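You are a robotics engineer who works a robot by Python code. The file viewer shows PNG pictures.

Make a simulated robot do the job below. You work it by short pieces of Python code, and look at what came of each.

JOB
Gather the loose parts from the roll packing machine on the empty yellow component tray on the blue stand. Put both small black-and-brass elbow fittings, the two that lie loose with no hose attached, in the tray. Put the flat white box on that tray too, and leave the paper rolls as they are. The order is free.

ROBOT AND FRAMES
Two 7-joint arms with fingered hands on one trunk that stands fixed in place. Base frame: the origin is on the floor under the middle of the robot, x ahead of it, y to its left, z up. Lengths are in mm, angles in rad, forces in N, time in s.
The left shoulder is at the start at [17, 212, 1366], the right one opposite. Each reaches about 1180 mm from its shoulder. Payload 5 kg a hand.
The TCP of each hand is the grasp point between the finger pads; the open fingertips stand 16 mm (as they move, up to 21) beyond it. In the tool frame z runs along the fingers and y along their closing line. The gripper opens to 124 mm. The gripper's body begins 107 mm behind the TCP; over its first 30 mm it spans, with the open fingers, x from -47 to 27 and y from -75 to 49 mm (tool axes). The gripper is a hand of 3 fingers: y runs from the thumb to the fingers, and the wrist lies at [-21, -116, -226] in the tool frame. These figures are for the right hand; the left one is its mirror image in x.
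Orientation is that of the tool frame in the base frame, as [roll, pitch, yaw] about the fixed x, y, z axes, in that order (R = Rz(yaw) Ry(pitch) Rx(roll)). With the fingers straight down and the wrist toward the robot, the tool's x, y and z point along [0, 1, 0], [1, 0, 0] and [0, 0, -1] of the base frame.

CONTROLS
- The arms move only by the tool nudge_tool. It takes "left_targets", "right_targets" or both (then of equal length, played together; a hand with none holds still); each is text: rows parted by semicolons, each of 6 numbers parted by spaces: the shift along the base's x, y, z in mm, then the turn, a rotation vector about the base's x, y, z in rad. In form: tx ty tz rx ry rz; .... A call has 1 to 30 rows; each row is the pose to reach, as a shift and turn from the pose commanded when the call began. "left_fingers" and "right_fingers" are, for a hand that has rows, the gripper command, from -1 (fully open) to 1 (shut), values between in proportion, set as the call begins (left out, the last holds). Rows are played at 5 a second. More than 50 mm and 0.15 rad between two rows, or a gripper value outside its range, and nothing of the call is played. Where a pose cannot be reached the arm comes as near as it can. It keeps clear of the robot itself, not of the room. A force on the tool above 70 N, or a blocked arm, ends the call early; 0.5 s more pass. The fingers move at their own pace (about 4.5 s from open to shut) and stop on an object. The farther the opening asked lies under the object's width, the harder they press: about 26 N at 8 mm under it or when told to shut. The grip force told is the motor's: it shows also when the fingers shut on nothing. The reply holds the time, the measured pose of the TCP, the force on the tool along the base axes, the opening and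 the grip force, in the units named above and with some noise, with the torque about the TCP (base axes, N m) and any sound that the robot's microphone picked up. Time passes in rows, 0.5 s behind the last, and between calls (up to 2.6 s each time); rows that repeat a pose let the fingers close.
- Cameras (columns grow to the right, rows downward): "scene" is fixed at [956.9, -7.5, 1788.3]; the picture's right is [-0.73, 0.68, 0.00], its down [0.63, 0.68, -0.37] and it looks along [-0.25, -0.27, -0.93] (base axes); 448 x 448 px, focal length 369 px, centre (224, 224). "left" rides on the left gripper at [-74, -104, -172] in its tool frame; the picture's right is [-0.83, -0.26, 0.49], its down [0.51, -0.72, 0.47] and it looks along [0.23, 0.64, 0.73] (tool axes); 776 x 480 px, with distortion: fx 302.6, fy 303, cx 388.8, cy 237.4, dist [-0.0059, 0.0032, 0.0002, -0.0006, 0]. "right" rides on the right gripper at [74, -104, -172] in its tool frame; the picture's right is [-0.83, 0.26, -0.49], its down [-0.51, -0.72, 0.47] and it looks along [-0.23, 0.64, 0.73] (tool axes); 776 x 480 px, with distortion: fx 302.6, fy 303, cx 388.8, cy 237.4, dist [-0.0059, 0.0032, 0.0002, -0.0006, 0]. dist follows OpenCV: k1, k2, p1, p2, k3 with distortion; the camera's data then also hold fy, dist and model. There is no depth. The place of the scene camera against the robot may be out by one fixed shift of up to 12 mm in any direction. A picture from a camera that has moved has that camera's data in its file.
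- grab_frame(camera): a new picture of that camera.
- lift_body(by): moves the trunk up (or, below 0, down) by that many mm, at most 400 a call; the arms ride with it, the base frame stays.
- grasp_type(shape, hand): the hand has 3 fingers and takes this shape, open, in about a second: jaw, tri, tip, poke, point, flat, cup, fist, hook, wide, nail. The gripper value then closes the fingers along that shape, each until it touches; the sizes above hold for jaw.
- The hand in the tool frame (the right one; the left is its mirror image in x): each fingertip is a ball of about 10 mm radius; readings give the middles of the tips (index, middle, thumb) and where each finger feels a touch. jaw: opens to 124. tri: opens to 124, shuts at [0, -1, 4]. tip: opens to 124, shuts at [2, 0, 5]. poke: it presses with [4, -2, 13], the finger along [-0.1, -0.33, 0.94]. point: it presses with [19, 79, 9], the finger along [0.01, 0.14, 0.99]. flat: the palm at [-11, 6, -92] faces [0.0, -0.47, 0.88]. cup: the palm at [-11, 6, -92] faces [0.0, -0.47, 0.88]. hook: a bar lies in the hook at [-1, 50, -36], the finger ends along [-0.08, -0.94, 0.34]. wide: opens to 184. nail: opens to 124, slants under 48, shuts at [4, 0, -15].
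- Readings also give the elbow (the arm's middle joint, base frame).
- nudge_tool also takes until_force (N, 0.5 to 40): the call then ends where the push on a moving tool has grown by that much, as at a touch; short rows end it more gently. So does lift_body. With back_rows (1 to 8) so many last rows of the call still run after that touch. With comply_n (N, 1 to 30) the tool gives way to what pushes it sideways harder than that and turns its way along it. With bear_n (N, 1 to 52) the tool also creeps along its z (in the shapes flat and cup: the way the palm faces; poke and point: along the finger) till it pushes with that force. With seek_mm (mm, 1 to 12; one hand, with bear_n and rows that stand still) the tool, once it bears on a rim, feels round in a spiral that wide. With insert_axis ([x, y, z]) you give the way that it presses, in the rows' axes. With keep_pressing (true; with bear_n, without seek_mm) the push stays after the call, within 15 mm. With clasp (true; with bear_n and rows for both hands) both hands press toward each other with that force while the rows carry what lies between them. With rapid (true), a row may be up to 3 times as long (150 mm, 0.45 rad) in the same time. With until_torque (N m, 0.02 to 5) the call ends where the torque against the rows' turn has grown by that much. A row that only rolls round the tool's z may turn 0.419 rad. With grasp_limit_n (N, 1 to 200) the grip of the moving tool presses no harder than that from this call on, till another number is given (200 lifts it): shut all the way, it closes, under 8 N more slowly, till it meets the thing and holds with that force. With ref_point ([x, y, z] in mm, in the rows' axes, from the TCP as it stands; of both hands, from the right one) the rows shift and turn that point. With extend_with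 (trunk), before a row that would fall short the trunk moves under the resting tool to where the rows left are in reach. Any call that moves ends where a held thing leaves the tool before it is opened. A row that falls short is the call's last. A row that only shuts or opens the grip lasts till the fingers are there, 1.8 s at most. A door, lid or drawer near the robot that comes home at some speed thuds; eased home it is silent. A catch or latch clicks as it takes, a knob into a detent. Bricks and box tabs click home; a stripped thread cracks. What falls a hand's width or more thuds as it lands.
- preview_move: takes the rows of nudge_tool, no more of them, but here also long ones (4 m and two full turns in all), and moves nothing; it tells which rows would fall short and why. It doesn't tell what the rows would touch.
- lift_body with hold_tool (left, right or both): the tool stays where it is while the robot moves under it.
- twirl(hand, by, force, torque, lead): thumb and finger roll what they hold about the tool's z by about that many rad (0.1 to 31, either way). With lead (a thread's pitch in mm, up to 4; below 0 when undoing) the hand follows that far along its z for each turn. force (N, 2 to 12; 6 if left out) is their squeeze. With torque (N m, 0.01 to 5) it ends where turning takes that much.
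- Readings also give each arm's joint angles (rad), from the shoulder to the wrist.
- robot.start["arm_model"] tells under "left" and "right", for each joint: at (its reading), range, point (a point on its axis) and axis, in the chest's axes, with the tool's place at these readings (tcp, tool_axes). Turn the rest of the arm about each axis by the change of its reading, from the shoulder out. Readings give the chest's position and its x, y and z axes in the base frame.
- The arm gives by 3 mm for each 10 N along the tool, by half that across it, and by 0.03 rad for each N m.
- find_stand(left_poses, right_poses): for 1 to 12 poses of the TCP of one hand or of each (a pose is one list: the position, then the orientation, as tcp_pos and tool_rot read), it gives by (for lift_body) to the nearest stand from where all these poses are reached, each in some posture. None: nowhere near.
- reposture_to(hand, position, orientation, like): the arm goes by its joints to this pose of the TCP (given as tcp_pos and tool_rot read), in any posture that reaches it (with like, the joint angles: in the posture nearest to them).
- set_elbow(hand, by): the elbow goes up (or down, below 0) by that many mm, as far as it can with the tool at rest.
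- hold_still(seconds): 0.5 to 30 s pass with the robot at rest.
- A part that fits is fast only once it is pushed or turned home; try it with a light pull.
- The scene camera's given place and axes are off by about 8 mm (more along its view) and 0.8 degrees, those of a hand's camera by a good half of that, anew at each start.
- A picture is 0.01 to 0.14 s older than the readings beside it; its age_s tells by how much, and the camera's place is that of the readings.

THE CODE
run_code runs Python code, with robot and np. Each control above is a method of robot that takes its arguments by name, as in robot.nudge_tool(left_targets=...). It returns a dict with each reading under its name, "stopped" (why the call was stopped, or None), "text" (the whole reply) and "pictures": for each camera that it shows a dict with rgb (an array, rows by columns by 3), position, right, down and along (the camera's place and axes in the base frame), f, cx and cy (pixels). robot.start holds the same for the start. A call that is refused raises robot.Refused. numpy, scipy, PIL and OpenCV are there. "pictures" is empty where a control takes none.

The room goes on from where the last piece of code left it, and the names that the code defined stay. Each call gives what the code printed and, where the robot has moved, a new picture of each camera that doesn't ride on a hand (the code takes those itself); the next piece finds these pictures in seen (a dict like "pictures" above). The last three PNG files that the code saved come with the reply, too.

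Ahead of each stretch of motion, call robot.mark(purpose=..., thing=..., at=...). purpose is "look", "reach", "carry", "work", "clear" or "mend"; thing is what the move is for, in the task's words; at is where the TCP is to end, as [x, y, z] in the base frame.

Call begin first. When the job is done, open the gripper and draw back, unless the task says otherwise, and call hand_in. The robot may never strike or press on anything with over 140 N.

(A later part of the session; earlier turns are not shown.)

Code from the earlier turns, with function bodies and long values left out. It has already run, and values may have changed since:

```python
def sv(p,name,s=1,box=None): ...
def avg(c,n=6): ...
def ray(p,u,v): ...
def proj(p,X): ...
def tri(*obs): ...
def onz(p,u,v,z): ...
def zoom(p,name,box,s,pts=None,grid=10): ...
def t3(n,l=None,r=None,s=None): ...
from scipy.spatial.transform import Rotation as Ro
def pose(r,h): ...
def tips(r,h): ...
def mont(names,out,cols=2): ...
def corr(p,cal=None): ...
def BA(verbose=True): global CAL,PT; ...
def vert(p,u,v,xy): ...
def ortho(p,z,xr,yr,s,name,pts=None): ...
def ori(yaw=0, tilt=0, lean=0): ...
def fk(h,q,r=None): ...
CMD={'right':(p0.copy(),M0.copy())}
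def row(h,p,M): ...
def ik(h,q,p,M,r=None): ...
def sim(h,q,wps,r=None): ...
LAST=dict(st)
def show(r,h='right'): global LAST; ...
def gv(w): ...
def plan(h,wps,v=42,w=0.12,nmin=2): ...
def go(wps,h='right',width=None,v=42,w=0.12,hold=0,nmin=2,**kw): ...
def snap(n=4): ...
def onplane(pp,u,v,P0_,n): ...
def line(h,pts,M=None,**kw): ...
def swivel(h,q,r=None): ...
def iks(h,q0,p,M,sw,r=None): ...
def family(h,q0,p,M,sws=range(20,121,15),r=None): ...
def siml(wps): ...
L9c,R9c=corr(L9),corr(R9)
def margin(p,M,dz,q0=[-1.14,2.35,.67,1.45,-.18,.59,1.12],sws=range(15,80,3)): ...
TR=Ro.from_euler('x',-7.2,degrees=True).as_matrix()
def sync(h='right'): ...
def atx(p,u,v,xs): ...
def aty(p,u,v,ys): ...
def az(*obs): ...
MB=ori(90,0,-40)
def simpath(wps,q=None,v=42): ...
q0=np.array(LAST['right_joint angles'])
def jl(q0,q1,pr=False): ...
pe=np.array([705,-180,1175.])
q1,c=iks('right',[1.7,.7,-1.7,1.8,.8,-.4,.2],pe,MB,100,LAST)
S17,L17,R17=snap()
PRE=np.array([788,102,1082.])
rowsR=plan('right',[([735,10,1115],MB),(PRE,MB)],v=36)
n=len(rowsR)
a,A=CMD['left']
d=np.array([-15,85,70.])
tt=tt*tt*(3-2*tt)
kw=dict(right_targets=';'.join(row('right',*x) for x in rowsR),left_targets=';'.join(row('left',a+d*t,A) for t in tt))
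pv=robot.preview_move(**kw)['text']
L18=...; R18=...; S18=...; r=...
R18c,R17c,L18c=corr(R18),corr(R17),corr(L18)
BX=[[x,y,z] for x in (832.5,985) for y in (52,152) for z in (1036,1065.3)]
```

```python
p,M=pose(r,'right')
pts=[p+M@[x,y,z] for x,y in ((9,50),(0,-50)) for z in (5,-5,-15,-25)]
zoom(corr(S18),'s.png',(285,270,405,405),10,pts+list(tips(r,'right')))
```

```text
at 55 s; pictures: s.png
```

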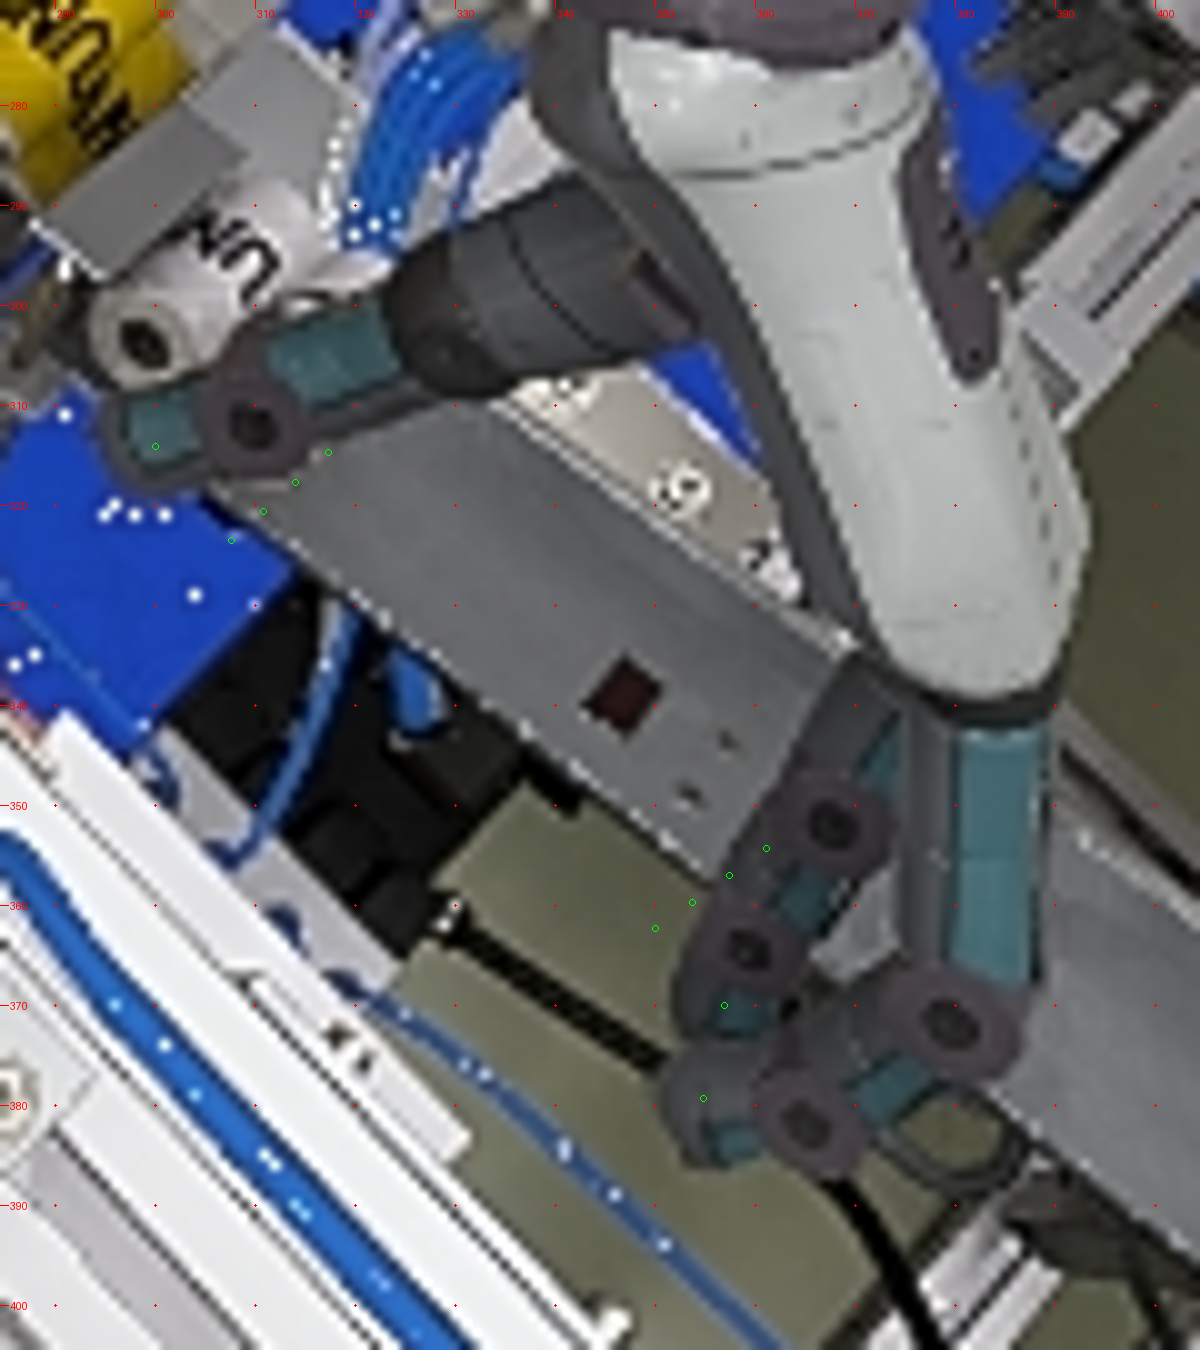

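```python
r=robot.grasp_type(shape='wide',hand='right');show(r)
S19,L19,R19=snap()
p,M=pose(r,'right')
pts=[p+M@[x,y,z] for x,y in ((9,50),(0,-50)) for z in (5,-5,-15,-25)]
zoom(corr(S19),'s.png',(275,260,415,415),8,pts+list(tips(r,'right')))
print('foot rod',tri((R17c,386,266.5),(L18c,469.5,186),(L9c,439,215)))
```

```text
stopped: None
time_s: 56.0
right_tcp_pos: [788.7, 102.8, 1082.7]
right_tool_rot: [3.139, 0.697, 3.14]
right_ft_force: [0.2, 0.3, -0.6]
right_ft_torque: [0.01, 0.0, -0.02]
right_gripper_width: 182.3
right_finger_force: 0.1
right_shape: wide
right_fingertips: [[8.2, 101.0, -18.4], [-15.8, 99.3, -15.9], [0.4, -103.2, -19.0]]
right_joint angles: [1.611, 0.494, -1.304, 1.747, 1.002, -0.88, -0.517]
right_elbow: [468.7, -408.2, 1204.3]
trunk travel left (down, up): [-505.0, 59.0]
chest position: [26.9, 0.5, 1323.9]
chest axes: [[0.9469, 0.0, -0.3215], [0.0, 1.0, 0.0], [0.3215, 0.0, 0.9469]]
foot rod (array([ 895. ,    4.7, 1044.9]), [0.7, 1.0, 1.3])
at 56 s; pictures: scene, s.png
```

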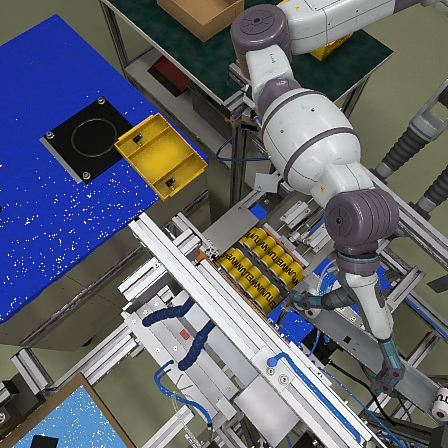

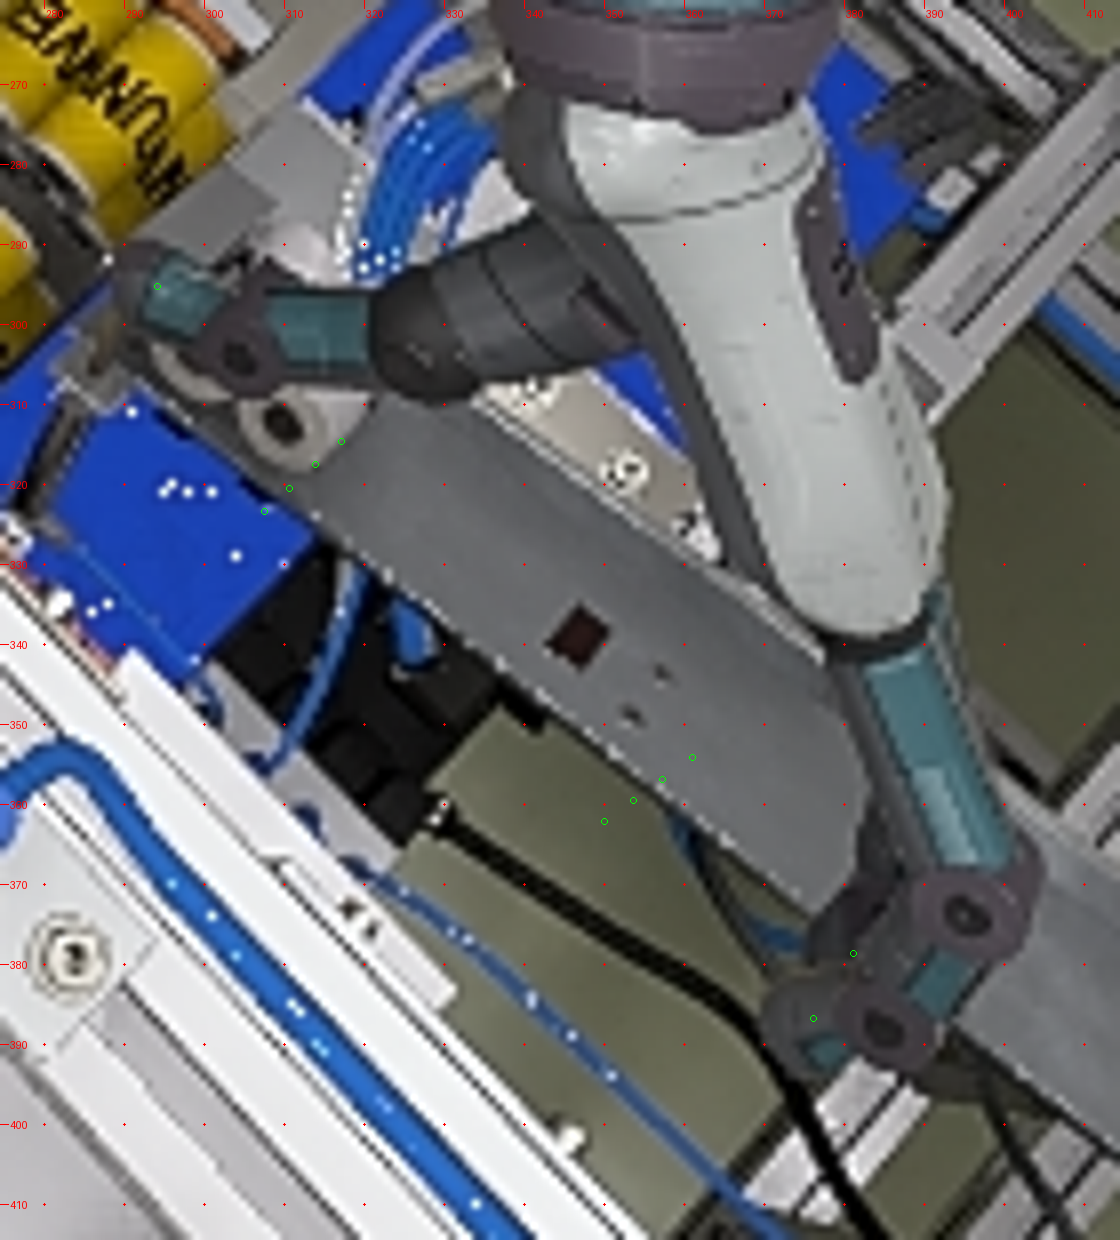

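```python
gw=lambda w:float(1-2*w/184)
r=go([([824,102.5,1062],MB)],v=8,right_fingers=gw(134))
S20,L20,R20=snap()
p,M=pose(r,'right')
pts=[p+M@[x,y,z] for x,y in ((9,50),(0,-50)) for z in (5,-5,-15,-25)]
zoom(corr(S20),'s.png',(265,270,405,425),8,pts+list(tips(r,'right')))
zoom(corr(R20),'r.png',(320,170,520,460),4,BX+list(tips(r,'right')),grid=20)
print(tips(r,'right'))
```

```text
stopped: None
time_s: 58.1
right_tcp_pos: [824.1, 102.6, 1062.5]
right_tool_rot: [3.139, 0.697, 3.14]
right_ft_force: [-0.2, -0.8, 0.1]
right_ft_torque: [0.0, 0.0, -0.02]
right_gripper_width: 135.0
right_finger_force: 0.2
right_shape: wide
right_fingertips: [[8.2, 76.9, 1.3], [-15.2, 77.9, 1.8], [0.1, -76.9, -0.4]]
right_joint angles: [1.6, 0.461, -1.309, 1.634, 1.04, -0.831, -0.604]
right_elbow: [472.5, -394.0, 1197.0]
right joints allow a turn about the tool's z of: [3.316, -1.571]
trunk travel left (down, up): [-505.0, 59.0]
chest position: [26.9, 0.5, 1323.9]
chest axes: [[0.9469, 0.0, -0.3215], [0.0, 1.0, 0.0], [0.3215, 0.0, 0.9469]]
[[ 818.64147239  179.51190308 1056.39232928]
 [ 836.90478938  180.48411015 1071.03186705]
 [ 823.77206238   25.69964616 1062.58964058]]
at 58 s; pictures: scene, s.png, r.png
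```

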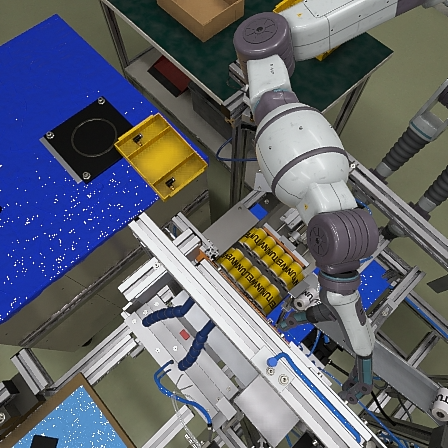

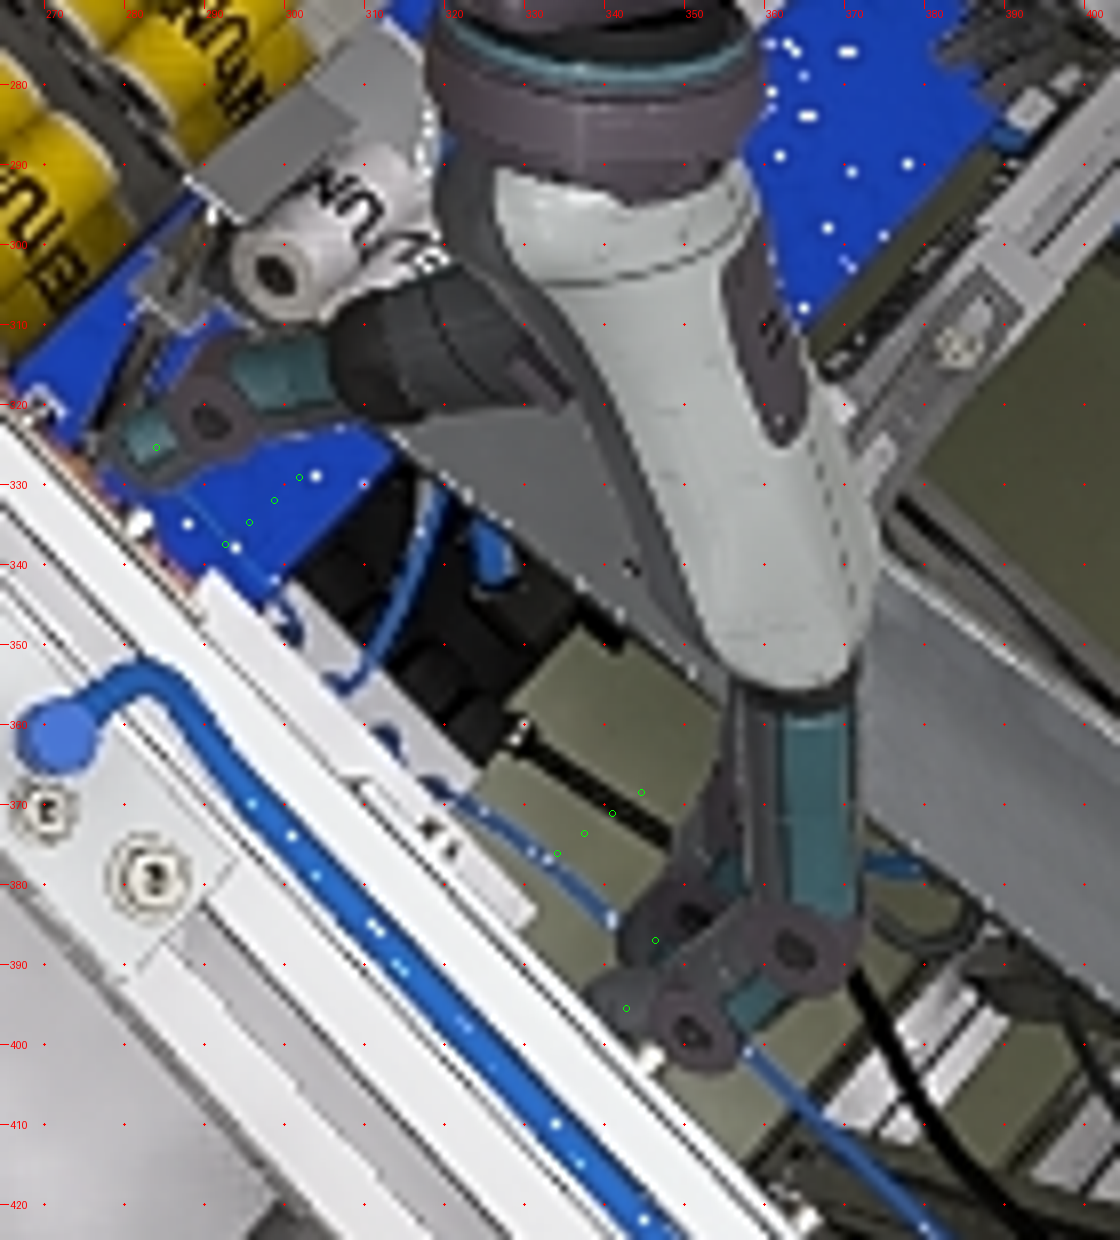

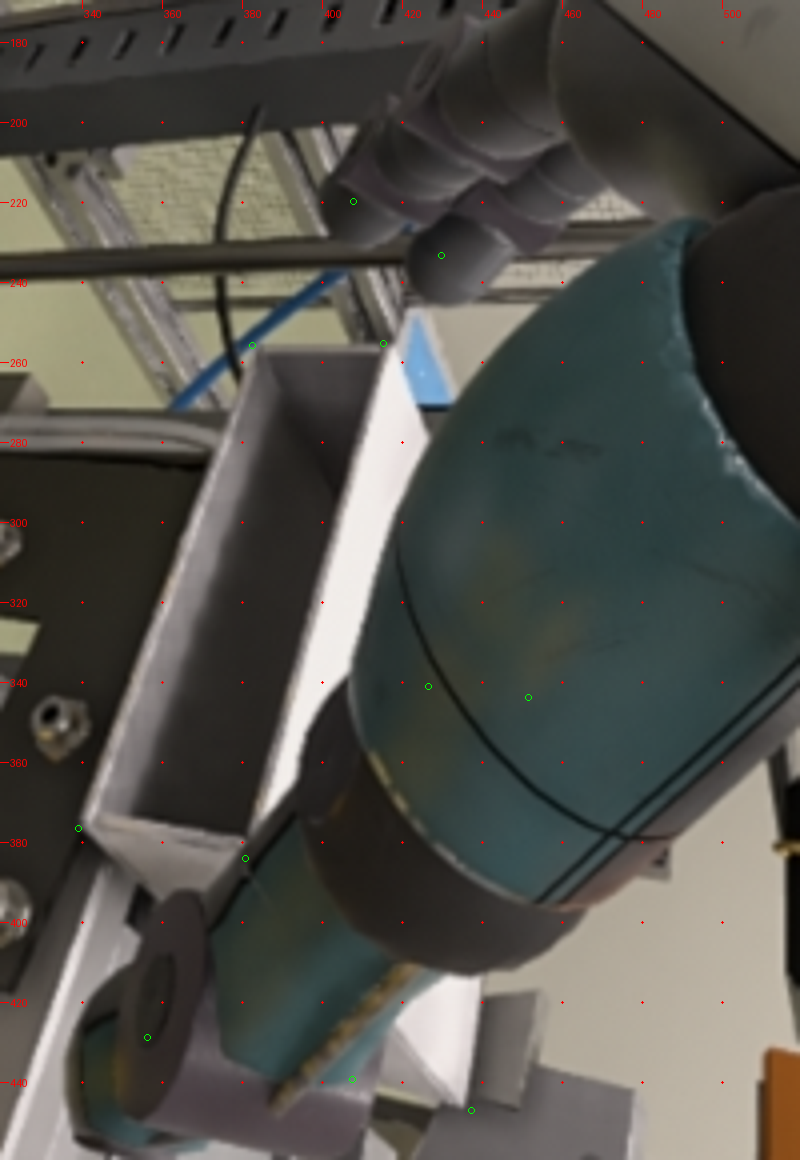

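```python
r=go([([848,102.3,1056],MB),([864,102.3,1054.5],MB)],v=12)
if not r['stopped'] and np.linalg.norm(r['right_ft_force'])<2.5 and 'right_touch' not in r:
    a,A=CMD['right']
    r=line('right',[a]*6,right_fingers=1,grasp_limit_n=10)
S21,L21,R21=snap();rG=r
zoom(corr(R21),'r.png',(320,170,520,460),4,BX+list(tips(r,'right')),grid=20)
zoom(corr(L21),'l.png',(350,140,520,320),6,BX)
zoom(corr(S21),'s.png',(220,280,390,448),7,BX)
print(tips(r,'right'))
```

```text
stopped: None
time_s: 59.5
right_tcp_pos: [864.5, 102.6, 1054.8]
right_tool_rot: [3.139, 0.694, -3.14]
right_ft_force: [0.9, -0.2, 0.6]
right_ft_torque: [0.03, 0.04, 0.03]
right_gripper_width: 134.3
right_finger_force: 0.1
right_shape: wide
right_fingertips: [[8.2, 76.3, 1.0], [-15.2, 77.9, 1.8], [0.1, -76.9, -0.4]]
right_joint angles: [1.616, 0.419, -1.318, 1.504, 1.115, -0.787, -0.709]
right_elbow: [484.3, -372.8, 1202.0]
right joints allow a turn about the tool's z of: [3.665, -1.92]
trunk travel left (down, up): [-505.0, 59.0]
chest position: [27.1, 0.4, 1323.7]
chest axes: [[0.9467, 0.0, -0.322], [0.0, 1.0, 0.0], [0.322, 0.0, 0.9467]]
stopped: None
time_s: 62.5
right_tcp_pos: [864.4, 102.6, 1054.7]
right_tool_rot: [3.139, 0.695, 3.141]
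right_ft_force: [0.4, 0.4, 0.1]
right_mean force: [-0.06, 0.03, 0.1]
right_ft_torque: [0.03, 0.02, 0.04]
right_gripper_width: 95.4
right_finger_force: 10.2
right_shape: wide
right_fingertips: [[9.0, 57.2, 4.7], [-16.2, 57.0, 4.9], [1.2, -58.7, 3.8]]
right_touch: [[8.8, 50.0, 4.8], [-15.5, 50.4, 5.4], [1.7, -50.6, 1.7]]
right_joint angles: [1.614, 0.419, -1.318, 1.504, 1.114, -0.787, -0.707]
right_elbow: [484.3, -372.8, 1202.0]
right joints allow a turn about the tool's z of: [3.665, -1.92]
trunk travel left (down, up): [-505.0, 59.0]
chest position: [27.0, 0.5, 1323.7]
chest axes: [[0.9467, 0.0, -0.322], [0.0, 1.0, 0.0], [0.322, 0.0, 0.9467]]
[[ 860.43625681  159.81435239 1045.44059285]
 [ 879.91949717  159.60332474 1061.42429744]
 [ 865.97446832   43.90910594 1050.8960542 ]]
at 63 s; pictures: scene, r.png, l.png, s.png
```

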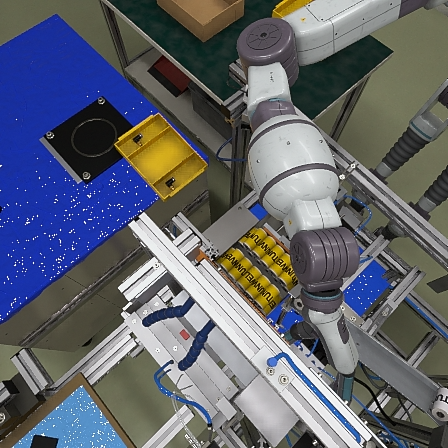

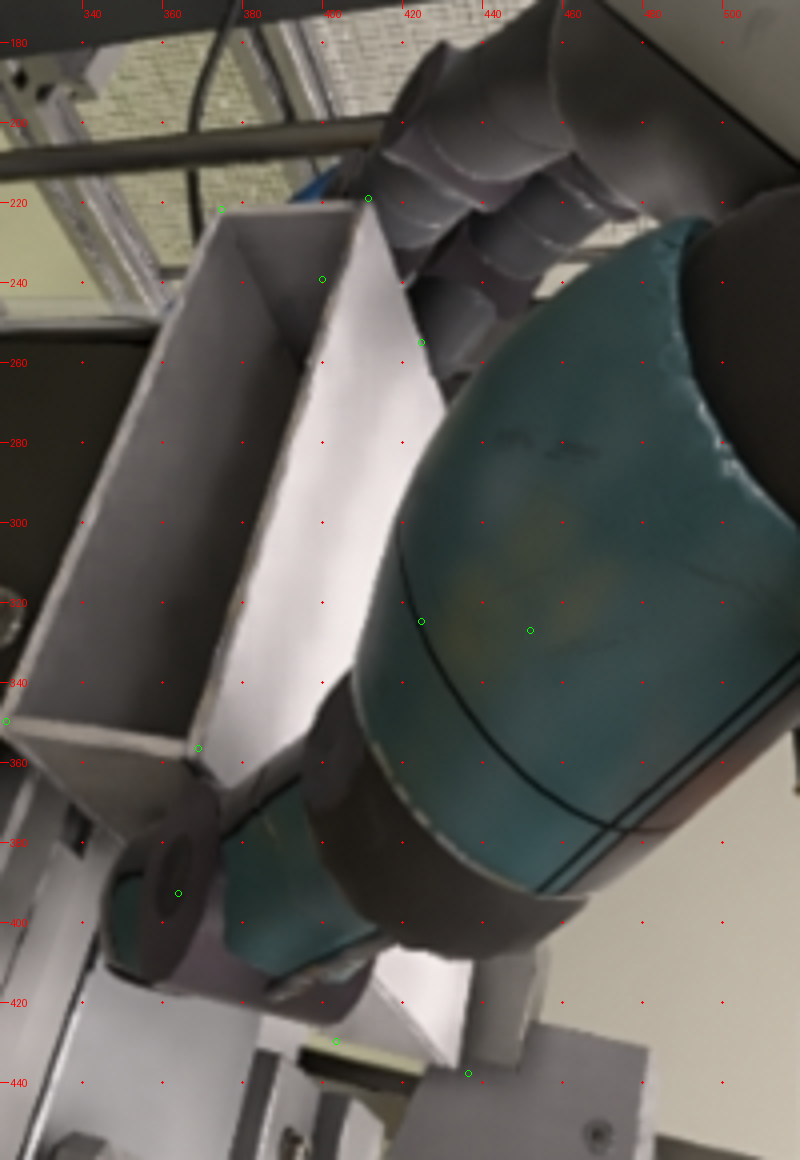

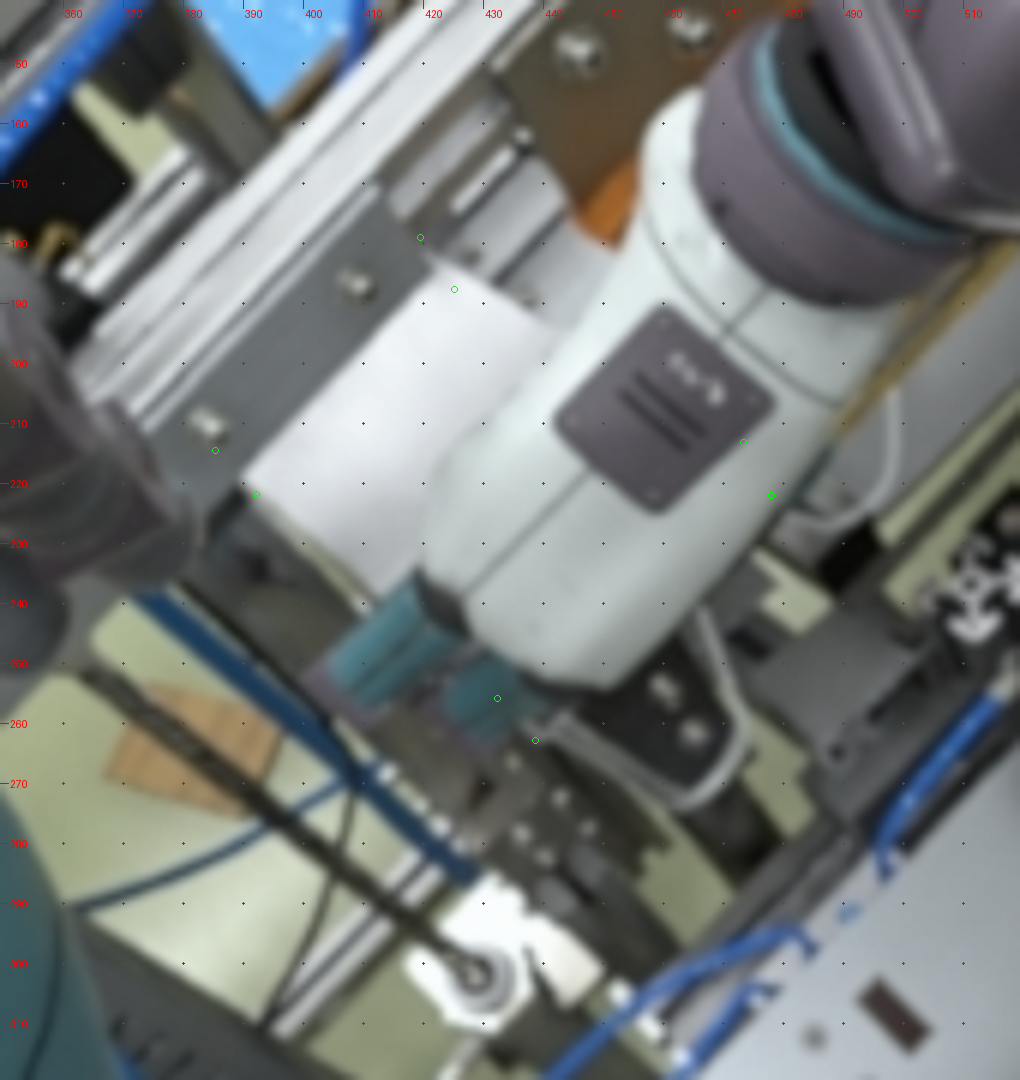

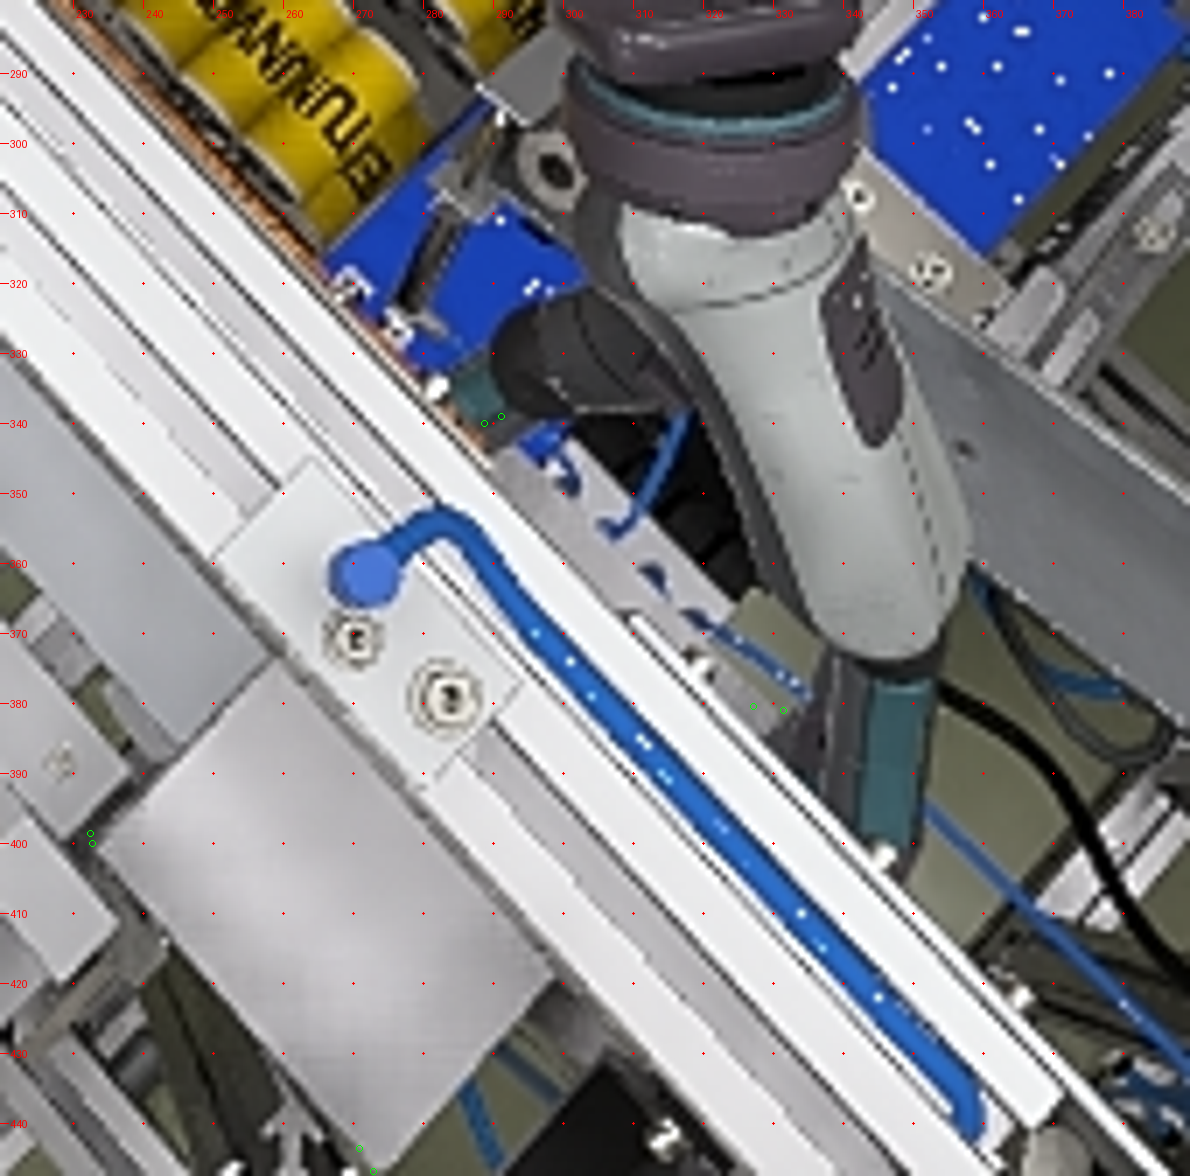

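```python
robot.mark(purpose='carry',thing='flat white box',at=[647,-560,858])
pG,MG=np.array([864.4,102.6,1054.7]),pose(rG,'right')[1]
BT=(np.array([[x,y,z] for x in (832.5,984) for y in (52,152.5) for z in (1036,1065.3)])-pG)@MG
def bx(r):
    p,M=pose(r,'right');return p+BT@M.T
r=go([([859,101.5,1063],MB),([835,101,1070],MB)],v=10)
S22,L22,R22=snap()
zoom(corr(R22),'r.png',(300,170,520,460),4,bx(r),grid=20)
zoom(corr(L22),'l.png',(350,140,520,320),6,bx(r))
```

```text
stopped: None
time_s: 64.0
right_tcp_pos: [834.7, 101.1, 1069.4]
right_tool_rot: [3.139, 0.695, 3.14]
right_ft_force: [0.0, 1.1, -0.9]
right_ft_torque: [-0.02, 0.07, 0.03]
right_gripper_width: 95.3
right_finger_force: 9.9
right_shape: wide
right_fingertips: [[9.0, 57.2, 4.7], [-16.2, 57.0, 4.9], [1.2, -58.7, 3.8]]
right_touch: [[8.9, 49.1, 5.1], [-15.5, 49.3, 5.7], [0.6, -51.3, 1.3]]
right_joint angles: [1.616, 0.454, -1.309, 1.604, 1.068, -0.827, -0.63]
right_elbow: [475.3, -390.3, 1204.1]
right joints allow a turn about the tool's z of: [3.316, -1.745]
trunk travel left (down, up): [-505.0, 59.0]
chest position: [27.1, 0.5, 1323.7]
chest axes: [[0.9467, 0.0, -0.322], [0.0, 1.0, 0.0], [0.322, 0.0, 0.9467]]
at 64 s; pictures: scene, r.png, l.png
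```

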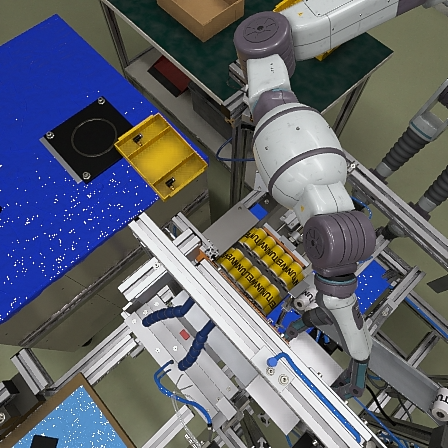

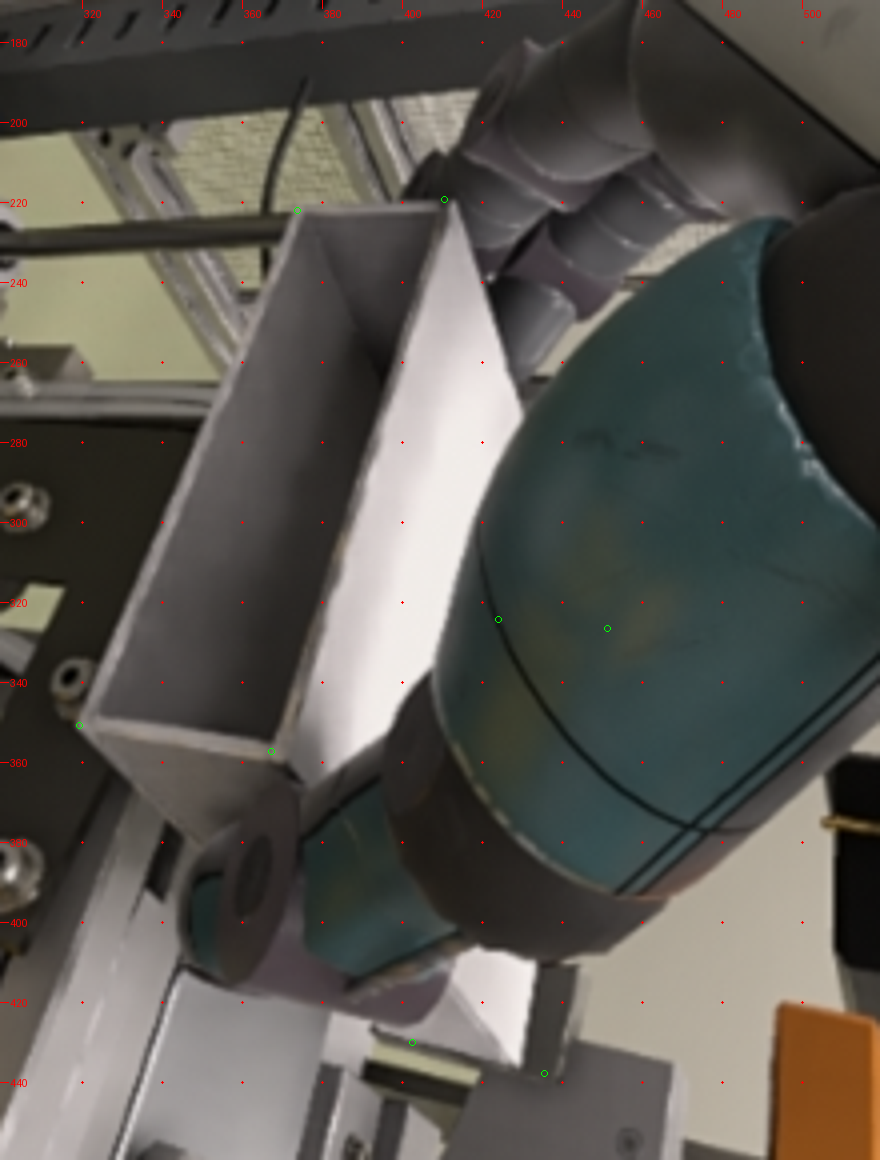

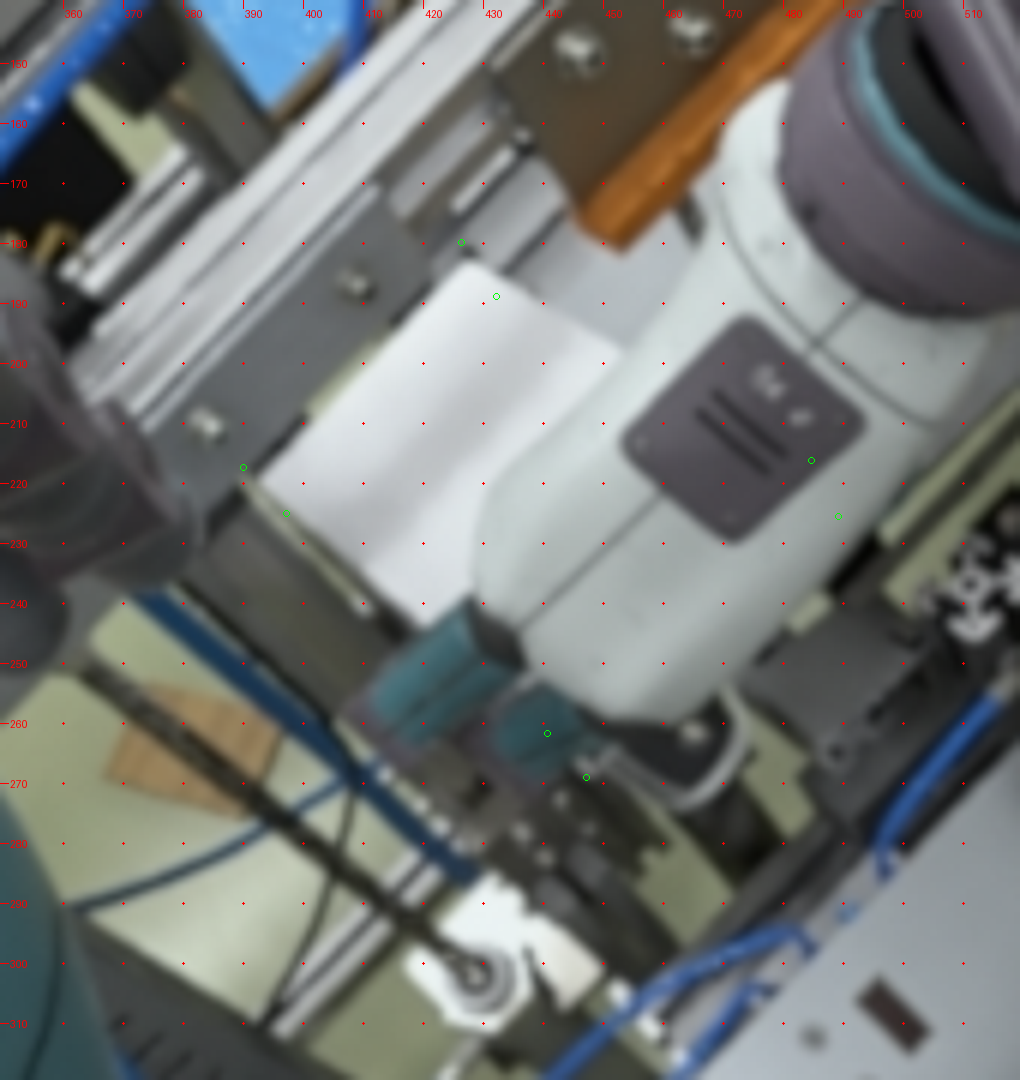

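```python
TRY=Ro.from_euler('z',-0.5,degrees=True).as_matrix()@TR;TO=np.array([690.8,-561.3,838.6])
def Mpl(th): return TRY@Ro.from_euler('y',th,degrees=True).as_matrix()@MB
PLc=TO+TRY@[-39,0,21]
HOV=TO+TRY@[-39,0,66]
wps=[([745,98,1080],MB),([700,20,1092],MB),([692,-250,1092],MB),([680,-450,1030],Ro.from_euler('x',-3,degrees=True).as_matrix()@Ro.from_euler('y',5,degrees=True).as_matrix()@MB),(HOV+[3,4,25],Mpl(11)),(HOV,Mpl(11.4))]
out=simpath(wps,v=34);rows=plan('right',wps,34)
def segd(a,b,c,d):
    t=np.linspace(0,1,40)[:,None];return np.linalg.norm((a+(b-a)*t)[:,None]-(np.array(c)+(np.array(d)-c)*t)[None],axis=2).min().round(0)
for (p,q,pts,e),(_,M) in zip(out,rows): print(p.round(0),q.round(2),'elb',pts[3].round(0),'beam',segd(pts[4],pts[5],[400,-572,983],[400,300,983]),'valve',segd(pts[4],pts[5],[490,-450,1050],[490,-340,1050]),'cam',(p+M@[74,-104,-172]).round(0),'boxx',(p+BT@M.T)[:,0].max().round(0))
print(len(rows),PLc,robot.preview_move(right_targets=';'.join(row('right',*x) for x in rows+[(PLc,Mpl(11.4))]))['text'])
```

```text
[ 824.  101. 1071.] [ 1.61  0.47 -1.31  1.64  1.05 -0.84 -0.6 ] elb [ 474. -395. 1202.] beam 285.0 valve 190.0 cam [ 657.   -3. 1155.] boxx 944.0
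[ 802.  101. 1073.] [ 1.61  0.49 -1.31  1.71  1.01 -0.86 -0.55] elb [ 469. -404. 1200.] beam 279.0 valve 184.0 cam [ 634.   -3. 1157.] boxx 921.0
[ 768.  100. 1077.] [ 1.6   0.52 -1.31  1.81  0.96 -0.89 -0.47] elb [ 463. -417. 1198.] beam 271.0 valve 177.0 cam [ 601.   -4. 1161.] boxx 888.0
[ 736.   94. 1082.] [ 1.59  0.55 -1.3   1.9   0.93 -0.93 -0.41] elb [ 455. -431. 1197.] beam 264.0 valve 172.0 cam [ 569.  -10. 1166.] boxx 856.0
[ 716.   68. 1087.] [ 1.58  0.61 -1.29  1.98  0.94 -0.94 -0.4 ] elb [ 440. -459. 1200.] beam 260.0 valve 170.0 cam [ 548.  -36. 1172.] boxx 835.0
[ 703.   37. 1091.] [ 1.58  0.69 -1.28  2.03  0.96 -0.93 -0.41] elb [ 422. -488. 1204.] beam 258.0 valve 173.0 cam [ 536.  -67. 1175.] boxx 823.0
[ 699.    4. 1092.] [ 1.57  0.76 -1.27  2.06  1.   -0.91 -0.45] elb [ 401. -515. 1209.] beam 256.0 valve 178.0 cam [ 532. -100. 1176.] boxx 819.0
[ 697.  -29. 1092.] [ 1.57  0.83 -1.27  2.08  1.05 -0.88 -0.5 ] elb [ 379. -541. 1215.] beam 256.0 valve 183.0 cam [ 530. -133. 1176.] boxx 817.0
[ 696.  -63. 1092.] [ 1.57  0.9  -1.26  2.09  1.11 -0.84 -0.57] elb [ 357. -564. 1222.] beam 257.0 valve 191.0 cam [ 529. -167. 1176.] boxx 816.0
[ 695.  -96. 1092.] [ 1.56  0.97 -1.26  2.1   1.18 -0.81 -0.64] elb [ 333. -585. 1229.] beam 260.0 valve 200.0 cam [ 528. -200. 1176.] boxx 815.0
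[ 695. -130. 1092.] [ 1.56  1.03 -1.25  2.1   1.25 -0.78 -0.72] elb [ 309. -604. 1236.] beam 264.0 valve 208.0 cam [ 528. -234. 1176.] boxx 815.0
[ 694. -164. 1092.] [ 1.55  1.09 -1.25  2.09  1.33 -0.75 -0.81] elb [ 285. -621. 1243.] beam 269.0 valve 214.0 cam [ 527. -268. 1176.] boxx 814.0
[ 694. -197. 1092.] [ 1.55  1.15 -1.24  2.08  1.41 -0.73 -0.9 ] elb [ 262. -635. 1250.] beam 274.0 valve 218.0 cam [ 526. -301. 1176.] boxx 813.0
[ 693. -231. 1092.] [ 1.54  1.21 -1.23  2.06  1.51 -0.72 -1.01] elb [ 239. -647. 1257.] beam 281.0 valve 221.0 cam [ 525. -335. 1176.] boxx 812.0
[ 691. -264. 1092.] [ 1.53  1.26 -1.22  2.04  1.6  -0.71 -1.12] elb [ 217. -656. 1263.] beam 285.0 valve 224.0 cam [ 524. -368. 1176.] boxx 811.0
[ 690. -298. 1087.] [ 1.51  1.3  -1.22  2.01  1.69 -0.71 -1.23] elb [ 198. -664. 1269.] beam 287.0 valve 224.0 cam [ 523. -401. 1173.] boxx 810.0
[ 689. -330. 1080.] [ 1.49  1.34 -1.21  1.97  1.78 -0.72 -1.33] elb [ 182. -669. 1273.] beam 287.0 valve 223.0 cam [ 523. -433. 1168.] boxx 808.0
[ 687. -362. 1070.] [ 1.47  1.37 -1.21  1.93  1.85 -0.74 -1.43] elb [ 169. -673. 1276.] beam 284.0 valve 222.0 cam [ 522. -464. 1161.] boxx 807.0
[ 685. -394. 1057.] [ 1.45  1.39 -1.21  1.88  1.92 -0.76 -1.52] elb [ 159. -676. 1278.] beam 279.0 valve 221.0 cam [ 522. -495. 1153.] boxx 805.0
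[ 683. -424. 1043.] [ 1.43  1.41 -1.21  1.84  1.97 -0.78 -1.6 ] elb [ 151. -678. 1279.] beam 274.0 valve 222.0 cam [ 522. -524. 1143.] boxx 803.0
[ 680. -454. 1028.] [ 1.42  1.42 -1.21  1.79  2.01 -0.81 -1.68] elb [ 145. -679. 1280.] beam 268.0 valve 225.0 cam [ 521. -552. 1132.] boxx 800.0
[ 675. -482. 1010.] [ 1.4   1.43 -1.22  1.74  2.04 -0.83 -1.74] elb [ 140. -680. 1280.] beam 261.0 valve 227.0 cam [ 518. -578. 1120.] boxx 795.0
[ 669. -507.  989.] [ 1.38  1.43 -1.23  1.7   2.05 -0.85 -1.78] elb [ 138. -681. 1279.] beam 252.0 valve 229.0 cam [ 515. -600. 1105.] boxx 789.0
[ 662. -530.  965.] [ 1.36  1.43 -1.25  1.66  2.06 -0.86 -1.83] elb [ 137. -680. 1276.] beam 241.0 valve 229.0 cam [ 511. -620. 1087.] boxx 782.0
[ 656. -546.  937.] [ 1.33  1.43 -1.27  1.62  2.08 -0.85 -1.87] elb [ 138. -680. 1271.] beam 225.0 valve 226.0 cam [ 507. -634. 1063.] boxx 776.0
[ 653. -551.  915.] [ 1.31  1.42 -1.28  1.59  2.09 -0.83 -1.9 ] elb [ 141. -679. 1266.] beam 212.0 valve 220.0 cam [ 505. -639. 1042.] boxx 773.0
[ 652. -553.  904.] [ 1.3   1.41 -1.29  1.58  2.1  -0.82 -1.92] elb [ 142. -678. 1263.] beam 204.0 valve 217.0 cam [ 504. -640. 1032.] boxx 772.0
27 [ 651.82445322 -558.32776743  859.43440873] every row is in reach
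right fingertips at the last pose, as now bent (base frame): [[647.0, -503.0, 844.0], [669.0, -501.0, 855.0], [652.0, -617.0, 863.0]]
at 64 s; pictures: scene
```

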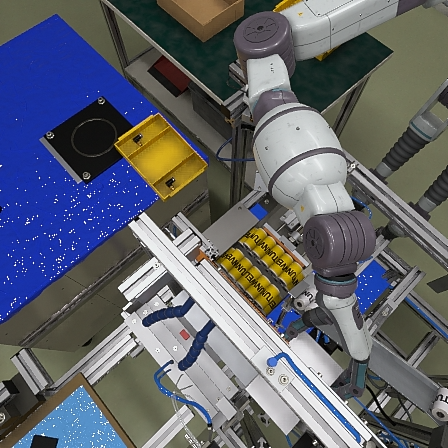

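```python
robot.mark(purpose='carry',thing='flat white box',at=[652,-558,859])
r=go(wps,v=34)
S23,L23,R23=snap();R23c=corr(R23)
TP=[PT[k] for k in ['t_fr','t_nr','d_fr','d_nr','t_fl','t_nl','d_fl','d_nl']]
zoom(R23c,'r.png',(230,170,520,480),4,list(bx(r))+TP,grid=20)
zoom(corr(S23),'s.png',(100,85,225,210),10,list(bx(r))+TP)
zoom(corr(L23),'l.png',(660,0,776,160),8,list(bx(r))+TP)
```

```text
stopped: None
time_s: 69.8
right_tcp_pos: [650.4, -552.3, 902.9]
right_tool_rot: [-2.995, 0.495, -3.078]
right_ft_force: [-0.5, -0.4, -1.7]
right_ft_torque: [0.02, 0.01, 0.03]
right_gripper_width: 95.1
right_finger_force: 10.2
right_shape: wide
right_fingertips: [[9.0, 57.2, 4.7], [-16.2, 57.0, 4.9], [1.2, -58.7, 3.8]]
right_touch: [[9.4, 48.6, 5.1], [-16.3, 50.1, 5.4], [0.5, -51.6, 2.1]]
right_joint angles: [1.286, 1.41, -1.278, 1.587, 2.098, -0.819, -1.92]
right_elbow: [142.2, -678.5, 1262.3]
right joints allow a turn about the tool's z of: [1.745, -2.094]
trunk travel left (down, up): [-505.0, 59.0]
chest position: [27.4, 0.4, 1323.1]
chest axes: [[0.9463, 0.0, -0.3234], [0.0001, 1.0, 0.0001], [0.3234, -0.0001, 0.9463]]
at 70 s; pictures: scene, r.png, s.png, l.png
```

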